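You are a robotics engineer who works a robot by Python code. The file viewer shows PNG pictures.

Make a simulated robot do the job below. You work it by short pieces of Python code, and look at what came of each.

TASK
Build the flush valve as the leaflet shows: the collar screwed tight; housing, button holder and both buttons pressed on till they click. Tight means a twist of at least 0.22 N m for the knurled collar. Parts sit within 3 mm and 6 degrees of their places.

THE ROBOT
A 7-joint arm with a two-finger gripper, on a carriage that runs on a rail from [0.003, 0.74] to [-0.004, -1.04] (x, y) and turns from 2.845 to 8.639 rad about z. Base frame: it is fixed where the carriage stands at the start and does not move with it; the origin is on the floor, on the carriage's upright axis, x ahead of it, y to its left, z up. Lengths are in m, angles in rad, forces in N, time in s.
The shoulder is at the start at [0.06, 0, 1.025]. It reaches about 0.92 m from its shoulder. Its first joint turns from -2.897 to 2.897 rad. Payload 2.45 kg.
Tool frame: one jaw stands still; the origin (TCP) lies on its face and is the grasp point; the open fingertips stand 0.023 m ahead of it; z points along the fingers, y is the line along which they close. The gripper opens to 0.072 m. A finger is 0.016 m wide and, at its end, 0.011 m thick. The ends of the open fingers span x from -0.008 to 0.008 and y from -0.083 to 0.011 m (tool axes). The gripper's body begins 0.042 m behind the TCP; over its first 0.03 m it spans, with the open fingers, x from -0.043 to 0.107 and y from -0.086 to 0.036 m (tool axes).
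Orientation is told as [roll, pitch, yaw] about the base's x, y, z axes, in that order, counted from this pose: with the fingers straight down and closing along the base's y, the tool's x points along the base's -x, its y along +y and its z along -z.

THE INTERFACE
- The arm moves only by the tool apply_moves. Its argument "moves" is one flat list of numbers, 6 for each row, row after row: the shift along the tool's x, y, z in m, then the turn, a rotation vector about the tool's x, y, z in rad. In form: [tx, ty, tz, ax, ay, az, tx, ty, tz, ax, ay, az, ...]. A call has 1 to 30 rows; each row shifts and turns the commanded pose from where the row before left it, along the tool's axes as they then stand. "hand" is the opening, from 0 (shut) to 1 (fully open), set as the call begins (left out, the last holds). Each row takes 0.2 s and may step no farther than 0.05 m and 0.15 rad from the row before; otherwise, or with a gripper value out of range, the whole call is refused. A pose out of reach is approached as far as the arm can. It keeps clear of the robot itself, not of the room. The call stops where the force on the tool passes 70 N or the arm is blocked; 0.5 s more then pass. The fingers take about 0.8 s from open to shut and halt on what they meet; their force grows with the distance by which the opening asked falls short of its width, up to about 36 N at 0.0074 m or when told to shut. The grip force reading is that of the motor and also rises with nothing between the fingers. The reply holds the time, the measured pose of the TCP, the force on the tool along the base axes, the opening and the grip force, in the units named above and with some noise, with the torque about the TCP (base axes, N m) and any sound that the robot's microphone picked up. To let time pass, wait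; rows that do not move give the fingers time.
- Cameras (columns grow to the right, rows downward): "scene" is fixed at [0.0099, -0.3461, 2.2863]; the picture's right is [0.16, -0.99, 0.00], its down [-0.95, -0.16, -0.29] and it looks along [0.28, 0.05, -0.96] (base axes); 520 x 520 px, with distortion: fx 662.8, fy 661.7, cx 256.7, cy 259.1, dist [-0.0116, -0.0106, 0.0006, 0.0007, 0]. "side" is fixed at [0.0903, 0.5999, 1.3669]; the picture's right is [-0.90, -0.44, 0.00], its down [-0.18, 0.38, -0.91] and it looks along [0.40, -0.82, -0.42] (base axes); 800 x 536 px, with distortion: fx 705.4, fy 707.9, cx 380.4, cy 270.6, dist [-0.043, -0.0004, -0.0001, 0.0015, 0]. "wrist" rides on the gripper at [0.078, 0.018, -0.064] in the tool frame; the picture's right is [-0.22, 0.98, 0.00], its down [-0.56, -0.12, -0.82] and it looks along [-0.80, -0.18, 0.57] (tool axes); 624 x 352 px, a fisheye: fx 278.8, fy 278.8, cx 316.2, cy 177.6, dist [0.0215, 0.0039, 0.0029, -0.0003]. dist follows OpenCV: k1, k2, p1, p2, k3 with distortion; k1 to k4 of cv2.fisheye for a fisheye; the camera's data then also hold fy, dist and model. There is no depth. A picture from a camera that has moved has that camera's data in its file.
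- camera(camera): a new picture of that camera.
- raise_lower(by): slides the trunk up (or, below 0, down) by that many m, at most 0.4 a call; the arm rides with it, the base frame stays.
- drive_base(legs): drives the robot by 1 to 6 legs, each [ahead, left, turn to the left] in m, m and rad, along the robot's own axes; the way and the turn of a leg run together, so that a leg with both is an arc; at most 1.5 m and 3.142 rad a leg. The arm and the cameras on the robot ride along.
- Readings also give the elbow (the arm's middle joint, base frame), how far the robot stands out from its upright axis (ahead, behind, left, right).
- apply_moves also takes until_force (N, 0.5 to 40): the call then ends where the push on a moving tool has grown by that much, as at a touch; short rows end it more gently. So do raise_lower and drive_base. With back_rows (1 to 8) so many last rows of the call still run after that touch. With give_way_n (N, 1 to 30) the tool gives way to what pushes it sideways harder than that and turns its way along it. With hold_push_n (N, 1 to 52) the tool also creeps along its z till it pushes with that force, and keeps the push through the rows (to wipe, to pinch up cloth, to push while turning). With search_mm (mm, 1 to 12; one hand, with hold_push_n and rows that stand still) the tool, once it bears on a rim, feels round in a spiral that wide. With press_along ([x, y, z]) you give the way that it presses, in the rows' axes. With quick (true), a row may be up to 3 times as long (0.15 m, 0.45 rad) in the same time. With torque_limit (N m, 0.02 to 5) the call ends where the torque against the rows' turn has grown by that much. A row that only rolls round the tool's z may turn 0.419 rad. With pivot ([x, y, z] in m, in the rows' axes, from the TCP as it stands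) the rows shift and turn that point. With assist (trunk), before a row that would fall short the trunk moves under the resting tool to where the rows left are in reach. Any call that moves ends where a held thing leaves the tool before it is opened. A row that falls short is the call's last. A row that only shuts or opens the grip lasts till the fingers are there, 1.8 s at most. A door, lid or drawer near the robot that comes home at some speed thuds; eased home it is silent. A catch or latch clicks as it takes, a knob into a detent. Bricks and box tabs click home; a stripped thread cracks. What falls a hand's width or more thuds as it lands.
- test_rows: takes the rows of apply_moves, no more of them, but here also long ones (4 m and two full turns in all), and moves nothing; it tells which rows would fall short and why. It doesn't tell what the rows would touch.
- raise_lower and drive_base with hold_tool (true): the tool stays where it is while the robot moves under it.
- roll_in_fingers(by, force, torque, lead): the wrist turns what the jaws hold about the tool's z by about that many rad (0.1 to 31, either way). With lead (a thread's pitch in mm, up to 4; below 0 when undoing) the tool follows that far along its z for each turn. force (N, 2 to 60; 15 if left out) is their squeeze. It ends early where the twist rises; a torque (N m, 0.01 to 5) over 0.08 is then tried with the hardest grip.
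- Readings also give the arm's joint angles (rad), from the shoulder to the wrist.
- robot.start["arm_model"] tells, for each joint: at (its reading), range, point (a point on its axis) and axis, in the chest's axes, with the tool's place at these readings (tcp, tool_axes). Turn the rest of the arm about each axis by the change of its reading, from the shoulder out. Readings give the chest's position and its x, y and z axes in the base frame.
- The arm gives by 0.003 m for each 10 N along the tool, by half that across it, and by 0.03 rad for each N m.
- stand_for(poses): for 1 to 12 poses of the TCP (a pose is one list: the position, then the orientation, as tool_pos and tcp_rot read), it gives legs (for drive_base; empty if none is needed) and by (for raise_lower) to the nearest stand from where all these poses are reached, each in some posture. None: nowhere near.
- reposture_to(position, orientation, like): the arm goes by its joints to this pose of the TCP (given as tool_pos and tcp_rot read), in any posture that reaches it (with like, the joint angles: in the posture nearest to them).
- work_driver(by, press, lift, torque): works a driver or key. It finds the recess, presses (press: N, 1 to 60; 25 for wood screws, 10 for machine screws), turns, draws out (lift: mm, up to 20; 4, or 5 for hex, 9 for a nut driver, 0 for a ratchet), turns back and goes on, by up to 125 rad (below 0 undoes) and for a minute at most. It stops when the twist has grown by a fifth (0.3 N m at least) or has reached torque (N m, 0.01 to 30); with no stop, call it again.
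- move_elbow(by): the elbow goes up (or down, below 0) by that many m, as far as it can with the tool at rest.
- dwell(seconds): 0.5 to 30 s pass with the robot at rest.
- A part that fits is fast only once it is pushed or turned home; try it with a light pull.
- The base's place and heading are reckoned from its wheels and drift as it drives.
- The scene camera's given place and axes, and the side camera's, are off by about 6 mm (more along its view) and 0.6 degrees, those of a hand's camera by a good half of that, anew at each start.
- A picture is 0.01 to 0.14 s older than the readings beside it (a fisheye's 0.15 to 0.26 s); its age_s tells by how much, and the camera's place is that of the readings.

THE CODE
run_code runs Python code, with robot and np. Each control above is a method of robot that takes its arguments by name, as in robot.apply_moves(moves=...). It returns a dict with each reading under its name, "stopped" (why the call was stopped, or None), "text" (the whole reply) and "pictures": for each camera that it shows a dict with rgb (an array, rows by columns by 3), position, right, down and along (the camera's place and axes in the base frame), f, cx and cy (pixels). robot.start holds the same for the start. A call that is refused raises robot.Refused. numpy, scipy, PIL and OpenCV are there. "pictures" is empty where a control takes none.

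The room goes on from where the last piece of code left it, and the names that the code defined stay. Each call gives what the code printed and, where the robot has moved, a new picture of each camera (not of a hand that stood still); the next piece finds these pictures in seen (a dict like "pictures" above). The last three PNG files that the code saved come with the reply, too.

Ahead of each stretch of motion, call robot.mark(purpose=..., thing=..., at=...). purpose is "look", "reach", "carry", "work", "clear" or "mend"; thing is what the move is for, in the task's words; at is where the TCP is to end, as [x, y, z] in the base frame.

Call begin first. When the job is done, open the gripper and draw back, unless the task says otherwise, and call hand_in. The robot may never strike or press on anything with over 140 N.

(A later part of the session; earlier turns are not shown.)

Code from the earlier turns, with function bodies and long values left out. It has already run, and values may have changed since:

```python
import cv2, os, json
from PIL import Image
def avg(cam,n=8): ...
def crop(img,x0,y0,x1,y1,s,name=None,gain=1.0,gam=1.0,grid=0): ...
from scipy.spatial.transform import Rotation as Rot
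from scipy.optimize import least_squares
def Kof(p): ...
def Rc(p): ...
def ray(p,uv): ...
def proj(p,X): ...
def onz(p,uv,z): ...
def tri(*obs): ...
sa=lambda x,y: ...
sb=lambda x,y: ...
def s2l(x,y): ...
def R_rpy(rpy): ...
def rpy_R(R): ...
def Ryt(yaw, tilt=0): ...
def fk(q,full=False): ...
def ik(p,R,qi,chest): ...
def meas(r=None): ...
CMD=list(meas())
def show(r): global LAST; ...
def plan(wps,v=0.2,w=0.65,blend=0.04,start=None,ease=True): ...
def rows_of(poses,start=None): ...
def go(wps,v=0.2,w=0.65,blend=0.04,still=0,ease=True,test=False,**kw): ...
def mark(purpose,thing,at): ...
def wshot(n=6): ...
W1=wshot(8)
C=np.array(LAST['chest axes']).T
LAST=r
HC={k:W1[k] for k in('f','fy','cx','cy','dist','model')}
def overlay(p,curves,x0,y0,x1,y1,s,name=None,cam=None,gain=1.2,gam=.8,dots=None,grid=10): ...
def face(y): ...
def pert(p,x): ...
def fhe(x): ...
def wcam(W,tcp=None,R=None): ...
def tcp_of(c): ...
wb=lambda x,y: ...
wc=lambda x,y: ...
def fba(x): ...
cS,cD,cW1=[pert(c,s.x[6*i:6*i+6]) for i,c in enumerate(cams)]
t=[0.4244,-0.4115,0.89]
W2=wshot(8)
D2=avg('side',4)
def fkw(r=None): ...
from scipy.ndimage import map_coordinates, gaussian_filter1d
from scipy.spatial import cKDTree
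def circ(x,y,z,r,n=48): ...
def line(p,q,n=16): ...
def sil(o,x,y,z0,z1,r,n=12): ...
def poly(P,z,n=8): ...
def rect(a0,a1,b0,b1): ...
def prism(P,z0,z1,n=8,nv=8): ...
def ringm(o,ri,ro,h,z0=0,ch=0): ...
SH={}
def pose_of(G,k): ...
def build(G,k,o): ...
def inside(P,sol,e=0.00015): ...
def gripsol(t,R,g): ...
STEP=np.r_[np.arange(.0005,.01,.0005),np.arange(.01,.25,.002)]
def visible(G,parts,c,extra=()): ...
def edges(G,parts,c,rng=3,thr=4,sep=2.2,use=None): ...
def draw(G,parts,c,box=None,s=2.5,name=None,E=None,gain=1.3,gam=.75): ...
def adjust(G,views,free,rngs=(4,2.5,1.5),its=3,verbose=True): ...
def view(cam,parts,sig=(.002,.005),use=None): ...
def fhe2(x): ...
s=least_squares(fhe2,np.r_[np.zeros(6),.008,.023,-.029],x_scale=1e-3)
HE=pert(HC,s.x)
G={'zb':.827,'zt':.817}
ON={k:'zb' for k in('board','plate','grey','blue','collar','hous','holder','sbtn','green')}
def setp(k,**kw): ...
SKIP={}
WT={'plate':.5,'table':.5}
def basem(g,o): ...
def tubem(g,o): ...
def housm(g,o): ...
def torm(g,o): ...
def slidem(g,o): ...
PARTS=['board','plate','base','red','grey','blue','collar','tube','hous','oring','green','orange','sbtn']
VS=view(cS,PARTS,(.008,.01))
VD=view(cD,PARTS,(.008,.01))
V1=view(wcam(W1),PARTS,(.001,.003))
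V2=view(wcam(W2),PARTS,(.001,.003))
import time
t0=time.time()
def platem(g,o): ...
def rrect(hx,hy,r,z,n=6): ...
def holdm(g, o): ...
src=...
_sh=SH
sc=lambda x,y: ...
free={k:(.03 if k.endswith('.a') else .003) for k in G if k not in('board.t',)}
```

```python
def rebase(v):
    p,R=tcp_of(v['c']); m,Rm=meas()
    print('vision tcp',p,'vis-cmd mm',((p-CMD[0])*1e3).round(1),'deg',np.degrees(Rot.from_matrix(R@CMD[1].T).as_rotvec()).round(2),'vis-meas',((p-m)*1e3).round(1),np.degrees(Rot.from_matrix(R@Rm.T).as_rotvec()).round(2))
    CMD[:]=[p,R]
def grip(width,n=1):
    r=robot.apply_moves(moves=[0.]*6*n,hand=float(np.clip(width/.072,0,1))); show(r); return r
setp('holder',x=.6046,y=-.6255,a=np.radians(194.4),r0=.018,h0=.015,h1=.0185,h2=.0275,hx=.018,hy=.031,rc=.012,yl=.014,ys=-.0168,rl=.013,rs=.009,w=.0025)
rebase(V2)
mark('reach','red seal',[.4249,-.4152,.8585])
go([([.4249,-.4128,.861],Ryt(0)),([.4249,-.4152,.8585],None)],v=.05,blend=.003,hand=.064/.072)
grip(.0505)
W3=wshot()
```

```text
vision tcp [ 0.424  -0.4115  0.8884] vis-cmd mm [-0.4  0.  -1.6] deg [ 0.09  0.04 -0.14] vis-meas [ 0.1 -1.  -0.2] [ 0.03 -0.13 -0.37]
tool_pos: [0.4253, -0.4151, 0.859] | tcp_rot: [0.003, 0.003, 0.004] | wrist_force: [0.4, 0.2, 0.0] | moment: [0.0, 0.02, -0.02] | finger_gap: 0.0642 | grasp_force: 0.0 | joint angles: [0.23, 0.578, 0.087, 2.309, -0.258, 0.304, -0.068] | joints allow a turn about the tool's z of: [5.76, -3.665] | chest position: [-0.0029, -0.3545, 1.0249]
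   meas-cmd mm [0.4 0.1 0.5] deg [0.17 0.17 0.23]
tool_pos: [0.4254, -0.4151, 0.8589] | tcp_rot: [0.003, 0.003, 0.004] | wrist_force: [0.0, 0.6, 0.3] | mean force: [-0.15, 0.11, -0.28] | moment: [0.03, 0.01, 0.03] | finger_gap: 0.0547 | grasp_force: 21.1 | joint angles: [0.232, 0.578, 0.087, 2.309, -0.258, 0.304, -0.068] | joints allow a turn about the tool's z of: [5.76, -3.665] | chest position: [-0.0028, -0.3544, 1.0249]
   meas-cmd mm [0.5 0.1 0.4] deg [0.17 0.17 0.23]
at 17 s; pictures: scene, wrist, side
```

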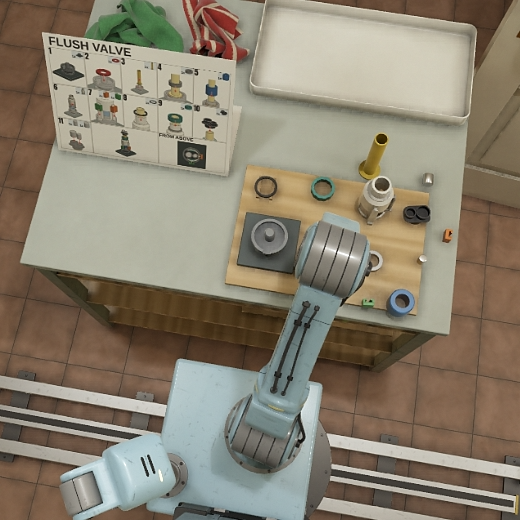

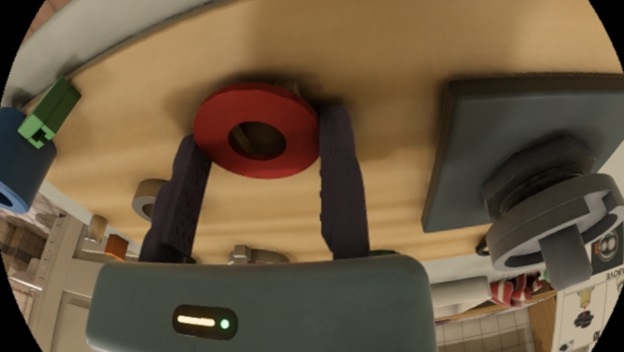

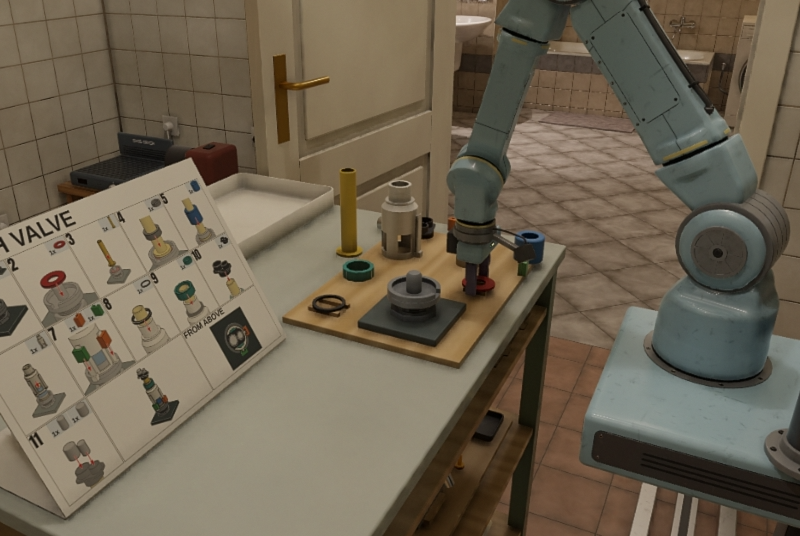

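```python
def locate(W,free={},parts=None,rngs=(5,3,2,1.5),sig=(.002,.006),use=None,verbose=True):
    v=view(wcam(W),parts or PARTS,sig,use); adjust(G,[v],free,rngs=rngs,verbose=verbose); return v
def fr(k,s='xy',sg=.003):
    return {k+'.'+{'u':'rx','v':'ry'}.get(a,a):(sg if a in 'xyz' else .02) for a in s}
def inhand(k,v):
    p,R=tcp_of(v['c']); t,Q=pose_of(G,k); h=(R.T@(t-p),R.T@Q); print('in hand',(h[0]*1e3).round(2),'axis',h[1][:,2],'xdir',h[1][:,0]); return h
def put(k,h,p,R):
    ON.pop(k,None); t=p+R@h[0]; a,ry,rx=Rot.from_matrix(R@h[1]).as_euler('zyx'); setp(k,x=t[0],y=t[1],z=t[2],a=a,rx=rx,ry=ry)
def tcp_for(h,t,R): return np.array(t)-R@h[0]
V3=locate(W3,fr('red')); rebase(V3); Hh=inhand('red',V3)
BX,BY=G['base.x'],G['base.y']
t=tcp_for(Hh,[BX,BY,.925],Ryt(0))
mark('carry','red seal',t-[0,0,.033])
go([(CMD[0]+[0,0,.05],Ryt(0)),(t+[-.025,-.07,.012],None),(t,None)],v=.15,blend=.025)
W4=wshot(); put('red',Hh,*meas())
V4=locate(W4,fr('red','xyzuv')); rebase(V4); H2=inhand('red',V4)
draw(G,PARTS,V4['c'],(0,0,624,280),2.6,'a.png',V4['E']);pass
```

```text
red.x 425.1(0.1); red.y -444.6(0.1)
  view 0 [-0.7 -0.4  0.7 -1.  -2.4  2.3] sd [0.1 0.2 0.1 0.3 0.6 0.5] (613, 0.24)
vision tcp [ 0.4249 -0.4154  0.8598] vis-cmd mm [-0.  -0.2  1.3] deg [0.12 0.03 0.36] vis-meas [-0.5 -0.3  0.9] [-0.05 -0.14  0.13]
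in hand [ -0.07 -29.2   22.04] axis [ 0.0006  0.002  -1.    ] xdir [-1.     -0.0063 -0.0006]
tool_pos: [0.4798, -0.2681, 0.9461] | tcp_rot: [0.0, 0.0, -0.006] | wrist_force: [0.5, 0.5, -0.9] | moment: [-0.02, 0.01, 0.0] | finger_gap: 0.0547 | grasp_force: 21.2 | joint angles: [-0.087, 0.464, 0.148, 2.075, -0.3, 0.709, 0.136] | joints allow a turn about the tool's z of: [5.236, -3.84] | chest position: [-0.0027, -0.3543, 1.0249]
   meas-cmd mm [ 0.3  1.  -0.9] deg [ 0.    0.   -0.34]
red.x 477.0(0.3); red.y -301.5(0.2); red.z 924.8(0.3); red.rx 4.5(5.8); red.ry -0.3(5.7)
  view 0 [-2.3 -4.7  0.1 -0.5 -1.   3.1] sd [0.1 0.1 0.2 0.5 0.7 0.4] (741, 0.24)
vision tcp [ 0.4776 -0.2726  0.9463] vis-cmd mm [-1.9 -3.5 -0.7] deg [-0.03 -0.06 -0.17] vis-meas [-2.2 -4.5  0.2] [-0.03 -0.06  0.18]
in hand [  0.57 -28.84  21.51] axis [-0.0007 -0.005  -1.    ] xdir [-1.     -0.0094  0.0008]
at 20 s; pictures: scene, wrist, side, a.png
```

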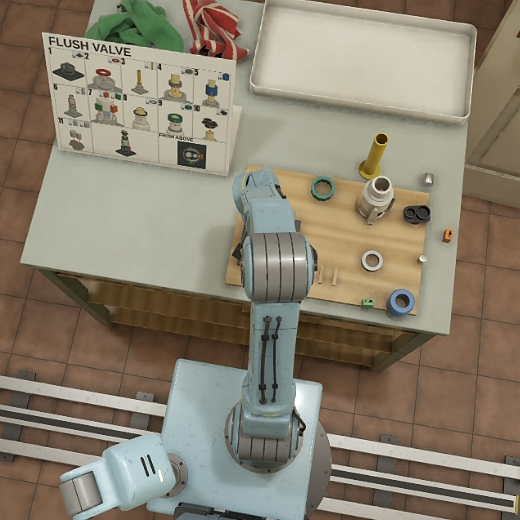

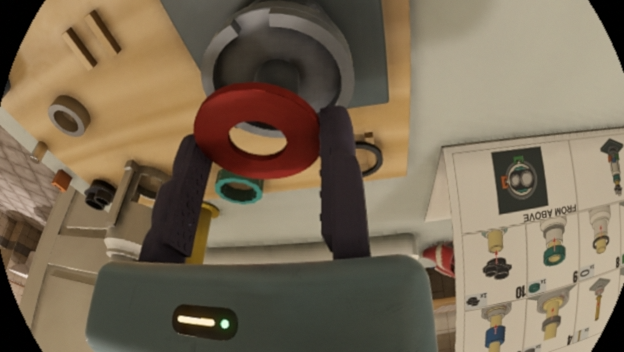

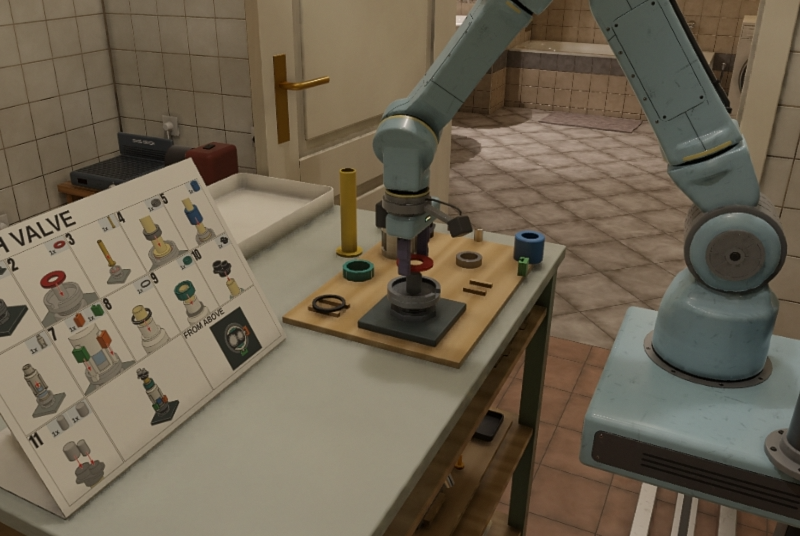

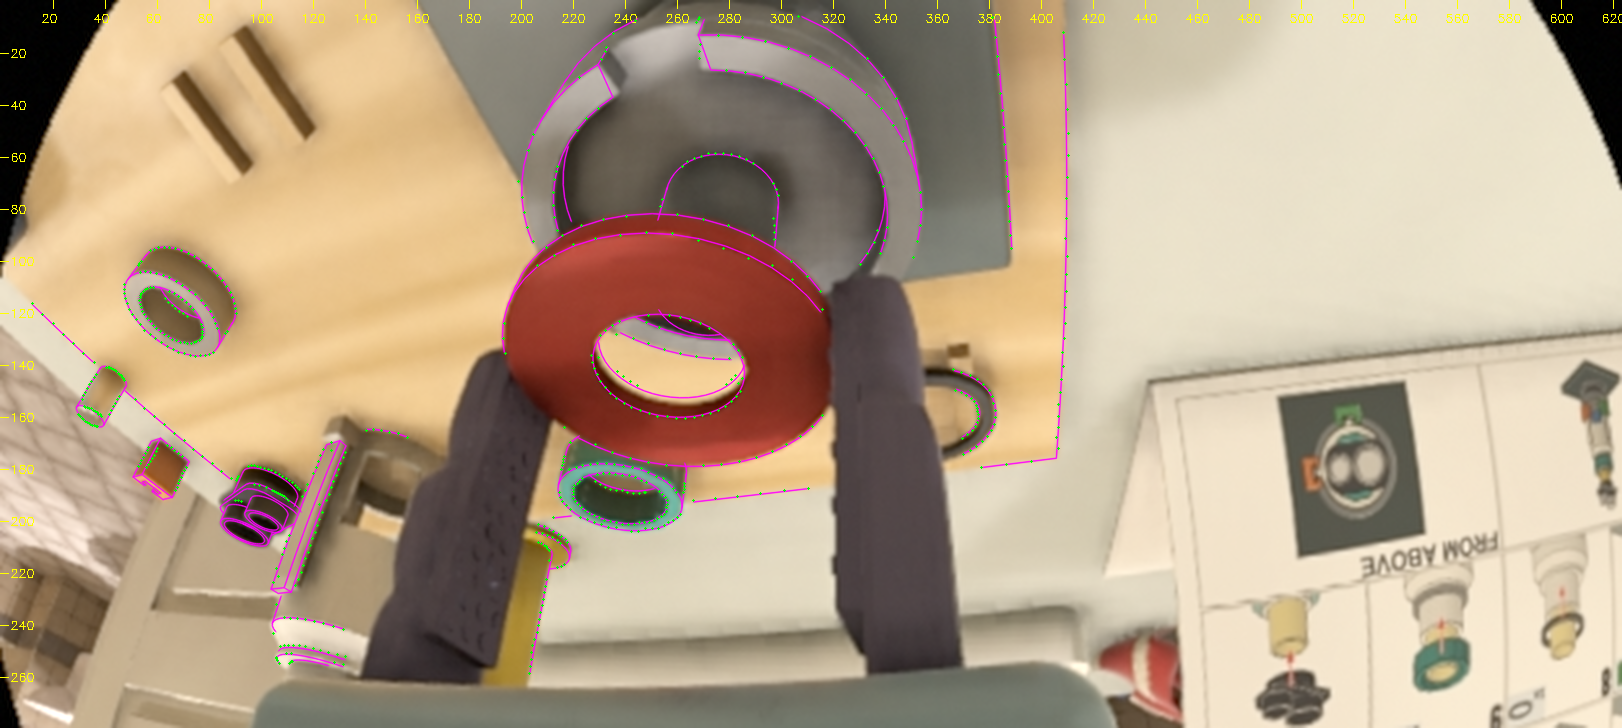

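```python
def face(y,w=.0074): return np.array([[w,y,z] for z in np.linspace(-.0295,.023,12)]+[[-w,y,z] for z in np.linspace(.023,-.0295,12)]+[[w,y,-.0295]])
overlay(W4,[face(0),face(-.0547)],130,70,380,275,6,'a.png',cam=HE,gain=2,gam=.8)
D4=avg('side',8); c=dict(VD['c']); c.update(rgb=D4['rgb'],rgbf=D4['rgbf'])
def fingers(p,R,g):
    out=[]
    for y0,y1 in((0,.011),(-g-.011,-g)):
        out+=[a@R.T+p for a in prism(rect(-.008,.008,y0,y1),-.042,.023,2,2)]
    return out
im1=overlay(D4,fingers(*tcp_of(V4['c']),.0547)+build(G,'red',c['position'])[0],385,215,450,290,11,cam=c,gain=1.8)
im2=overlay(D2,fingers(*tcp_of(V2['c']),.0721),445,225,510,300,11,cam=c,gain=1.8)
Image.fromarray(np.hstack([im1,im2])).save('b.png')
for W,V in((W1,V1),(W2,V2),(W3,V3),(W4,V4)):
    a,b=fk(np.array(W['q'])); Rw=Rc(W).T@Rc(HC)
    print('meas',W['tcp'],rpy_R(W['R']),'fk',C@a+LAST['chest position'],rpy_R(C@b),'\n cam',W['position']-Rw@HC['position'],rpy_R(Rw),'vis',tcp_of(V['c'])[0],rpy_R(tcp_of(V['c'])[1]))
```

```text
meas [ 0.3716 -0.4149  1.0217] [ 0.     0.    -0.006] fk [ 0.3702 -0.4151  1.0206] [ 0.0003  0.0003 -0.0058] 
 cam [ 0.3697 -0.4168  1.0209] [-0.     -0.0005 -0.0067] vis [ 0.3709 -0.4148  1.0217] [ 0.0003 -0.001  -0.003 ]
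meas [ 0.4239 -0.4105  0.8886] [0.001 0.003 0.004] fk [ 0.4233 -0.4123  0.8873] [0.0007 0.0013 0.0025] 
 cam [ 0.4234 -0.4114  0.8885] [0.0045 0.0017 0.0021] vis [ 0.424  -0.4115  0.8884] [ 0.0016  0.0008 -0.0025]
meas [ 0.4254 -0.4151  0.8589] [0.003 0.003 0.004] fk [ 0.4241 -0.4164  0.8588] [0.0011 0.0025 0.0019] 
 cam [ 0.4251 -0.4164  0.8599] [0.0024 0.0018 0.0034] vis [ 0.4249 -0.4154  0.8598] [0.002  0.0006 0.0063]
meas [ 0.4798 -0.2681  0.9461] [ 0.     0.    -0.006] fk [ 0.4796 -0.2701  0.9454] [-0.0009  0.0003 -0.0096] 
 cam [ 0.4798 -0.2692  0.946 ] [ 0.0028 -0.0001 -0.006 ] vis [ 0.4776 -0.2726  0.9463] [-0.0005 -0.001  -0.0029]
at 20 s; pictures: a.png, b.png
```

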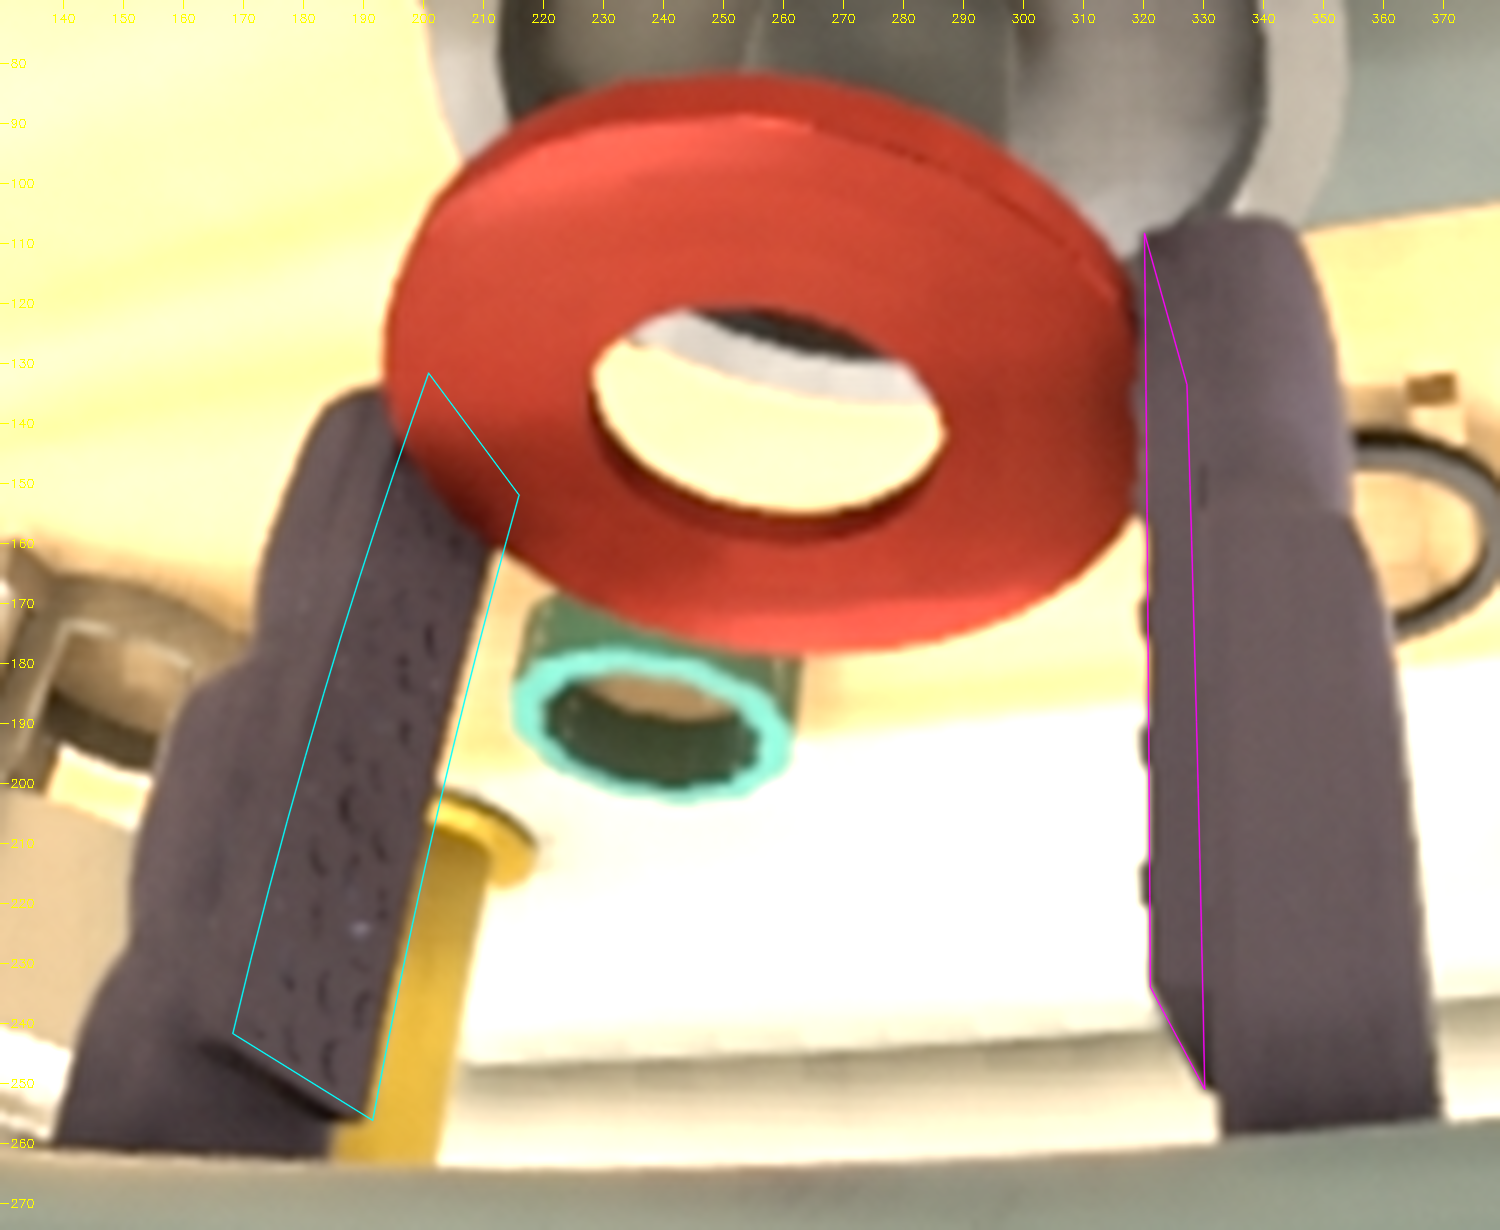

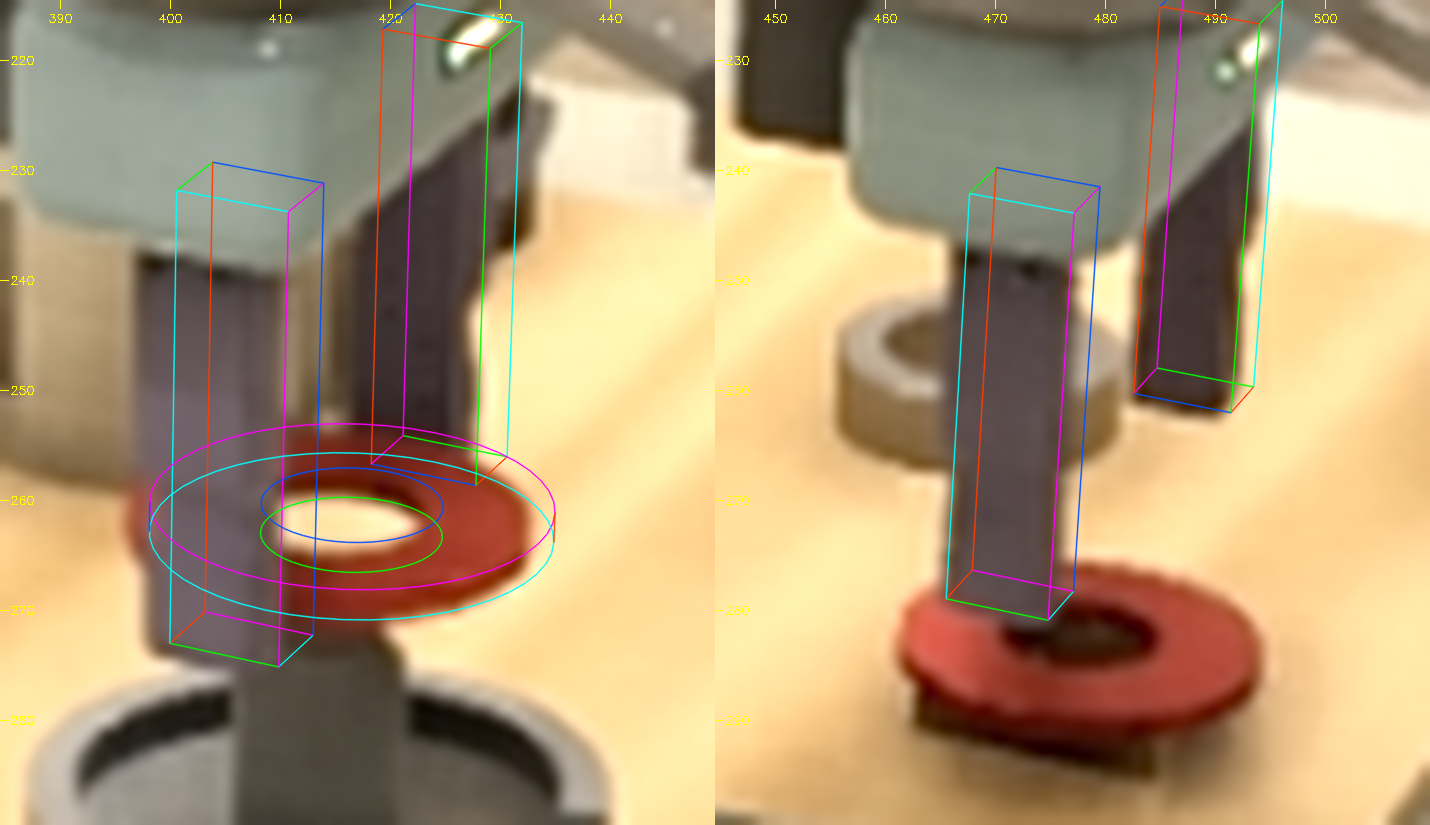

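```python
def settle():
    global LAST
    LAST=robot.dwell(seconds=0.5); return LAST
settle(); W4b=wshot(); print(np.abs(W4b['rgbf']-W4['rgbf']).mean(), W4['age_s'],W4b['age_s'],LAST['time_s'],LAST['tool_pos'])
V4=locate(W4b,fr('red','xyzuv')); print(tcp_of(V4['c'])[0]); H2=inhand('red',V4)
Image.fromarray(np.clip(128+3*(W4b['rgbf']-W4['rgbf']),0,255).astype(np.uint8)).save('a.png')
D4=avg('side',8); c=dict(VD['c']); c.update(rgb=D4['rgb'],rgbf=D4['rgbf'])
draw(G,PARTS,c,(340,215,500,360),8,'b.png'); pass
```

```text
5.9597363 0.207 0.218 20.2 [0.4795, -0.2685, 0.9462]
red.x 479.1(0.4); red.y -298.6(0.3); red.z 924.2(0.4); red.rx 3.4(7.7); red.ry -10.4(7.5)
  view 0 [-0.6 -0.9 -0.   1.6 -2.2  3.3] sd [0.1 0.1 0.2 0.5 0.7 0.4] (728, 0.25)
[ 0.4791 -0.269   0.9463]
in hand [ -0.04 -29.59  22.08] axis [ 0.0082 -0.0019 -1.    ] xdir [-0.9999 -0.0096 -0.0082]
at 20 s; pictures: scene, wrist, side, a.png, b.png
```

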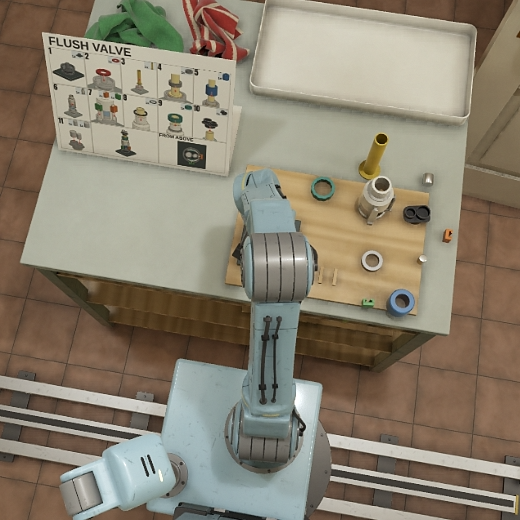

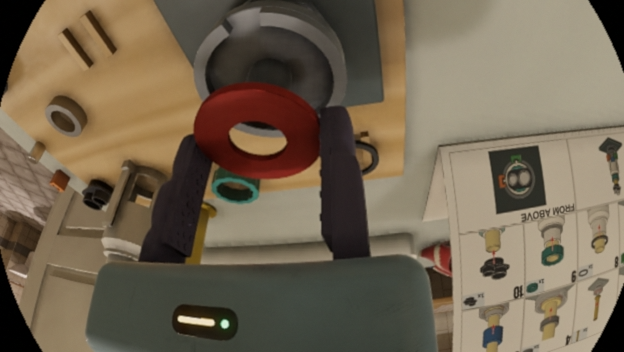

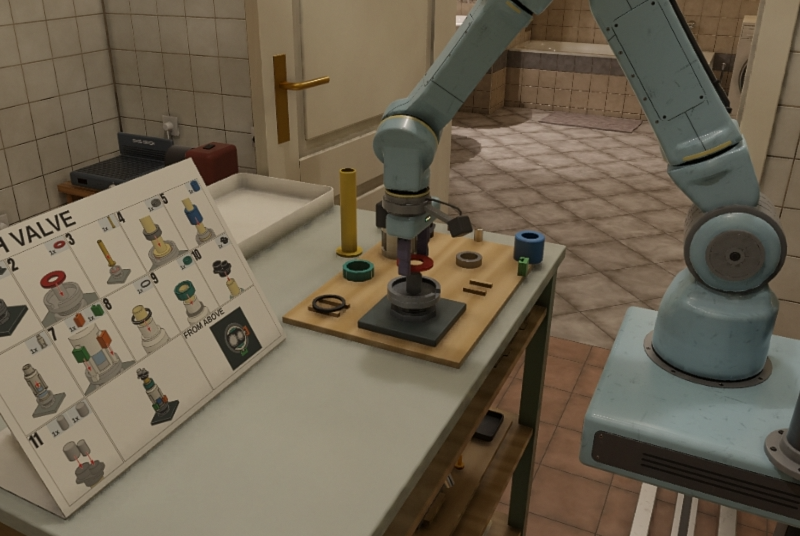

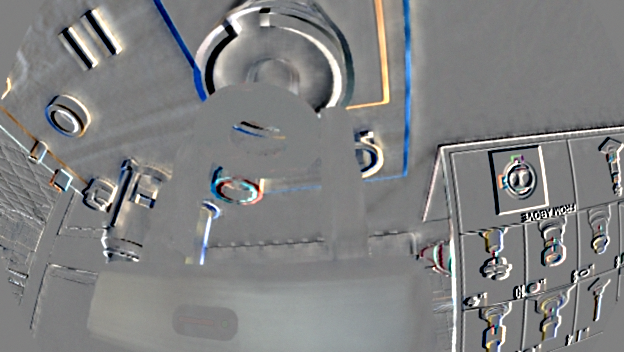

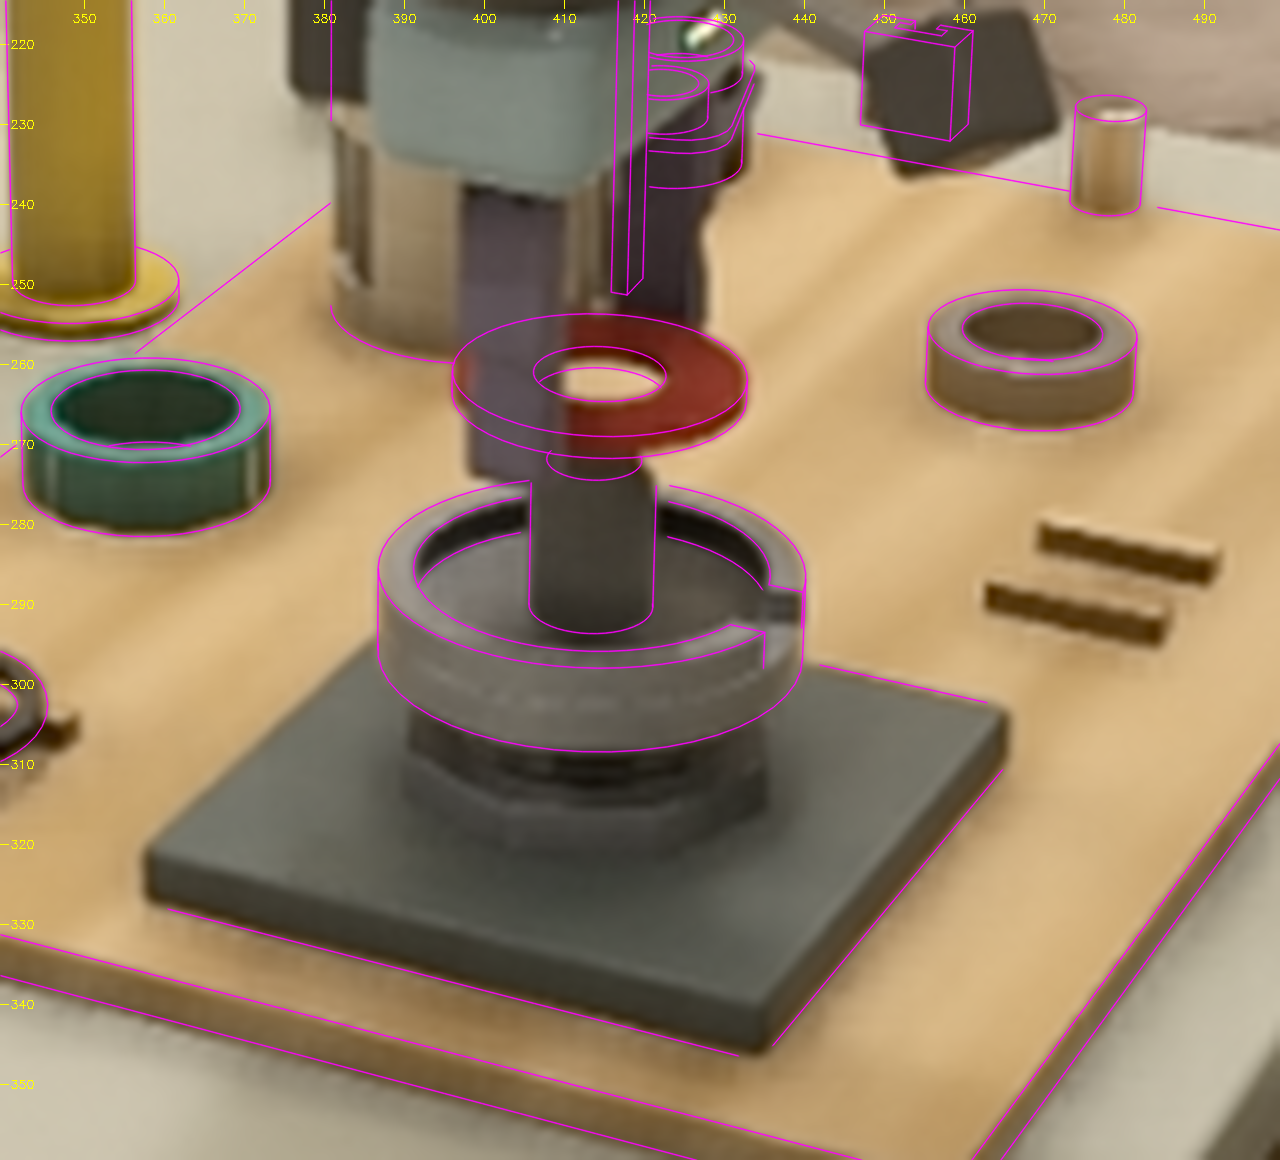

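```python
_w=wshot
def wshot(n=6):
    settle(); return _w(n)
def clone(k,n):
    for a in('x','y','z','a','rx','ry'):
        if k+'.'+a in G: G[n+'.'+a]=G[k+'.'+a]
    if k in ON: ON[n]=ON[k]
def freeze(k,n,views):
    clone(k,n)
    for v in views: v['parts']=[n if p==k else p for p in v['parts']]
freeze('red','red#4',[V4]); freeze('red','red#3',[V3]); setp('red#3',x=.4251,y=-.4446,z=.8377,rx=0,ry=0); freeze('red','red#0',[VS,VD,V1,V2]); setp('red#0',x=.4249,y=-.4433,z=.8377,rx=0,ry=0)
V2['sig']=(.01,.02); V3['sig']=V4['sig']=V1['sig']=(.0007,.003)
def allfree():
    free={k:(.03 if k.endswith('.a') else .003) for k in G if k not in('board.t',) and not k.endswith(('.rx','.ry'))}
    for k in('green','orange'):
        for a in('ws','wl','tl','tb','t','w','h'): free[k+'.'+a]=.0004
    for k in free:
        if k.startswith('holder.') and k[7:] not in 'xya': free[k]=.0005
    return free
adjust(G,[VS,VD,V1,V2,V3,V4],allfree(),rngs=(3,2,1.5))
H2=inhand('red#4',V4);H3=inhand('red#3',V3)
```

```text
zb 828.9(0.5); zt 817.2(0.7); board.x 519.9(0.5); board.y -433.0(0.5); board.hx 149.0(0.3); board.hy 219.4(0.4); plate.x 480.6(0.5); plate.y -298.1(0.4); plate.hx 65.1(0.2); plate.h 14.8(0.3); base.x 480.6(0.4); base.y -298.0(0.4); base.z 887.3(0.4); base.ro 40.9(0.1); base.ri 34.2(0.1); base.d 7.7(0.1); base.rp 11.9(0.1); base.hp 23.2(0.1); base.rt 9.0(0.2); base.hb 17.5(0.1); base.nw 9.4(0.1); red.x 479.1(3.0); red.y -298.6(3.0); red.z 924.2(3.0); red.ri 12.5(0.1); red.ro 27.8(0.1); red.h 3.4(0.1); grey.x 476.6(0.5); grey.y -537.6(0.5); grey.ri 15.9(0.1); grey.ro 23.8(0.1); grey.h 13.8(0.1); blue.x 385.1(0.5); blue.y -608.9(0.6); blue.ri 15.6(0.1); blue.ro 27.4(0.1); blue.h 45.6(0.2); collar.x 634.0(0.7); collar.y -401.8(0.5); collar.ri 20.9(0.2); collar.ro 27.4(0.2); collar.h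 17.6(0.2); tube.x 710.2(0.9); tube.y -506.5(0.7); tube.ri 12.0(3.0); tube.ro 14.9(0.1); tube.rf 25.6(0.5); tube.hf 4.5(0.5); tube.h 164.0(3.0); hous.x 610.9(0.7); hous.y -521.4(0.6); hous.a 51.9(5.2); hous.ro 33.0(0.2); hous.h1 94.5(0.3); hous.rs 27.8(0.5); hous.h2 107.6(0.3); hous.rn 20.1(0.3); hous.ri 15.5(0.6); hous.h 137.0(0.5); hous.xr 40.7(0.3); hous.wr 6.2(0.3); hous.hr 85.0(3.0); hous.tr 4.1(0.4); oring.x 615.6(0.7); oring.y -268.5(0.5); oring.z 836.4(0.5); oring.R 24.3(0.1); oring.r 3.1(0.1); green.t 7.1(0.1); green.w 12.7(0.1); green.h 25.8(0.1); green.ws 6.8(0.3); green.wl 3.5(0.3); green.tl 3.0(0.4); green.tb 7.0(0.2); orange.t 6.6(0.3); orange.w 12.4(0.2); orange.h 26.0(0.4); orange.ws 6.5(0.4); orange.wl 3.5(0.4); orange.tl 3.0(0.4); orange.tb 6.0(0.4); green.x 375.7(0.4); green.y -540.0(0.5); green.a 122.0(9.3); orange.x 569.0(0.8); orange.y -704.6(1.1); orange.a -1574.7(28.2); sbtn.x 497.9(0.6); sbtn.y -649.7(0.8); sbtn.ro 8.6(0.1); sbtn.h 24.8(0.2); board.a -2.4(1.7); plate.a -3.4(2.3); plate.rc 4.6(0.6); holder.x 602.8(0.8); holder.y -623.8(0.8); holder.a 3386.6(25.5); holder.r0 18.0(0.4); holder.h0 14.8(0.4); holder.h1 17.8(0.4); holder.h2 27.6(0.5); holder.hx 18.1(0.4); holder.hy 31.1(0.5); holder.rc 12.0(0.5); holder.yl 13.9(0.5); holder.ys -16.8(0.5); holder.rl 13.2(0.5); holder.rs 9.0(0.5); holder.w 2.7(0.5); base.a -4.9(3.3); red.a -12.3(30.0); red#4.x 479.5(0.5); red#4.y -297.4(0.5); red#4.z 925.5(0.5); red#4.a -12.3(29.7); red#3.x 425.4(0.5); red#3.y -444.3(0.4); red#3.z 838.6(0.6); red#3.a -12.3(29.6); red#0.x 425.4(0.4); red#0.y -443.1(0.4); red#0.z 838.3(0.6); red#0.a -12.3(29.4)
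  view 0 [ 6.6 -0.9  3.4  0.4  4.   2.2] sd [3.8 4.  3.1 2.5 2.6 1.7] (796, 0.13)
  view 1 [-1.4 -1.9 -1.  -0.7 -1.3  2.3] sd [1.9 2.1 1.5 0.8 1.  1.7] (842, 0.12)
  view 2 [-0.4  0.2 -0.2  1.  -1.3  0.9] sd [0.4 0.4 0.5 0.9 1.  1.4] (998, 0.13)
  view 3 [ 0.5 -0.  -0.8  0.6 -3.3 -9.1] sd [0.4 0.4 0.4 0.6 0.7 1.5] (842, 0.13)
  view 4 [-0.3 -0.1  0.3 -1.1 -3.3  0.1] sd [0.4 0.4 0.4 0.5 0.8 1.5] (612, 0.19)
  view 5 [ 0.4 -0.3 -0.3  1.3 -2.4  0.6] sd [0.4 0.5 0.4 0.7 1.  1.5] (748, 0.15)
in hand [  0.4  -28.84  20.59] axis [ 0.008  -0.0022 -1.    ] xdir [-0.9999 -0.0069 -0.008 ]
in hand [  0.04 -29.14  20.84] axis [-0.0002  0.0019 -1.    ] xdir [-0.9999 -0.0164  0.0002]
at 20 s; pictures: none, as the robot has not moved
```

```python
rebase(V4); BX,BY=G['base.x'],G['base.y']; Hh=((H2[0]+H3[0])/2,H3[1])
t=tcp_for(Hh,[BX,BY,.915],Ryt(0)); t2=np.r_[t[:2],.9115]
mark('carry','red seal',t2)
r=go([(t,Ryt(0)),(t2,None)],v=.025,blend=.002,until_force=5)
```

```text
vision tcp [ 0.48   -0.2686  0.9461] vis-cmd mm [ 2.4  4.  -0.2] deg [ 0.1  -0.08 -0.14] vis-meas [ 0.5 -0.1 -0.1] [ 0.08 -0.14  0.04]
tool_pos: [0.4823, -0.2687, 0.914] | tcp_rot: [-0.009, -0.002, 0.002] | wrist_force: [-0.6, -0.7, 3.4] | moment: [0.01, 0.04, 0.04] | finger_gap: 0.0547 | grasp_force: 21.5 | joint angles: [-0.108, 0.529, 0.127, 2.096, -0.3, 0.609, 0.18] | joints allow a turn about the tool's z of: [5.236, -3.84] | chest position: [-0.0029, -0.3545, 1.025]
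   meas-cmd mm [1.5 0.3 2.5] deg [-0.52 -0.12  0.11]
at 22 s; pictures: scene, wrist, side
```

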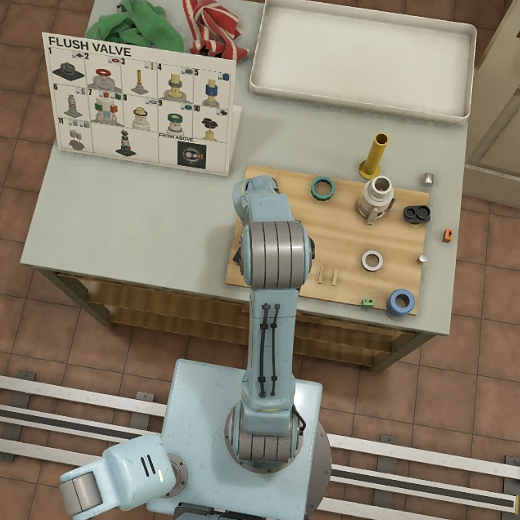

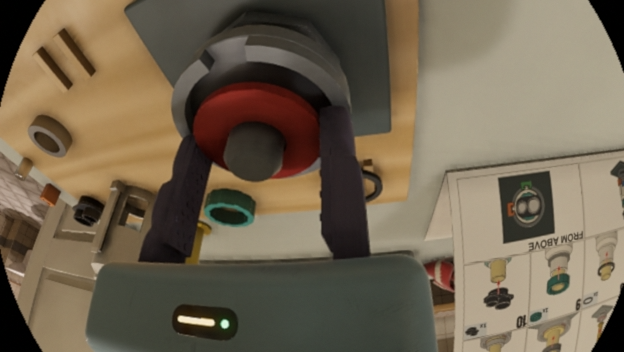

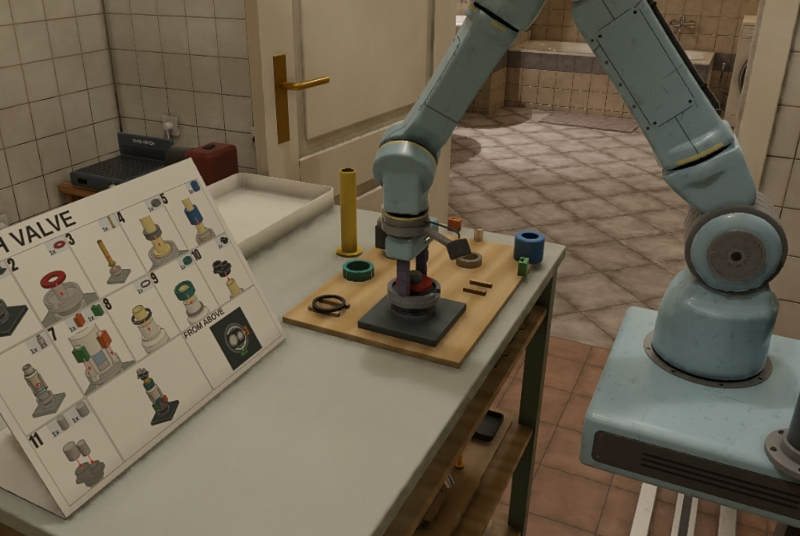

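```python
W5=wshot(); print(LAST['text']); put('red',Hh,*meas())
V5=locate(W5,fr('red','xyzuv',.001)); print(tcp_of(V5['c'])[0],rpy_R(tcp_of(V5['c'])[1])); inhand('red',V5)
def sshot(n=8):
    D=avg('side',n); c=dict(VD['c']); c.update(rgb=D['rgb'],rgbf=D['rgbf']); return c
def tshot(n=8):
    D=avg('scene',n); c=dict(VS['c']); c.update(rgb=D['rgb'],rgbf=D['rgbf']); return c
c=sshot()
im1=overlay(c,fingers(*tcp_of(V5['c']),.0547),380,240,445,315,11,gain=1.8); im2=overlay(c,[],380,240,445,315,11,gain=1.8)
Image.fromarray(np.hstack([im1,im2])).save('b.png')
draw(G,PARTS,V5['c'],(150,0,400,200),6,'a.png',gain=2);pass
```

```text
time_s: 22.8
tool_pos: [0.4823, -0.2687, 0.914]
tcp_rot: [-0.007, -0.002, 0.002]
wrist_force: [0.3, -0.2, 2.7]
mean force: [0.43, -0.25, 2.86]
moment: [0.03, 0.0, 0.0]
finger_gap: 0.0547
grasp_force: 21.1
joint angles: [-0.108, 0.529, 0.127, 2.096, -0.3, 0.609, 0.18]
elbow: [0.2942, -0.3227, 1.356]
trunk travel left (down, up): [-0.508, 0.082]
robot x, y, heading: [0.0003, -0.3564, -0.01]
stands out: [0.541, 0.228, 1.304, 0.897]
chest position: [-0.0029, -0.3545, 1.0249]
chest axes: [[1.0, -0.0062, 0.0001], [0.0062, 1.0, 0.0], [-0.0001, 0.0, 1.0]]
red.x 480.1(0.3); red.y -297.3(0.2); red.z 893.2(0.3); red.rx -10.5(10.6); red.ry -3.1(9.2)
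  view 0 [-1.8  0.1 -0.7  0.9 -0.8  1.4] sd [0.1 0.1 0.1 0.3 0.5 0.3] (655, 0.13)
[ 0.4806 -0.2684  0.9134] [-0.0061 -0.0029  0.0034]
in hand [  0.6  -28.81  20.38] axis [ 0.0002  0.0043 -1.    ] xdir [-0.9998 -0.0178 -0.0003]
at 23 s; pictures: scene, wrist, side, b.png, a.png
```

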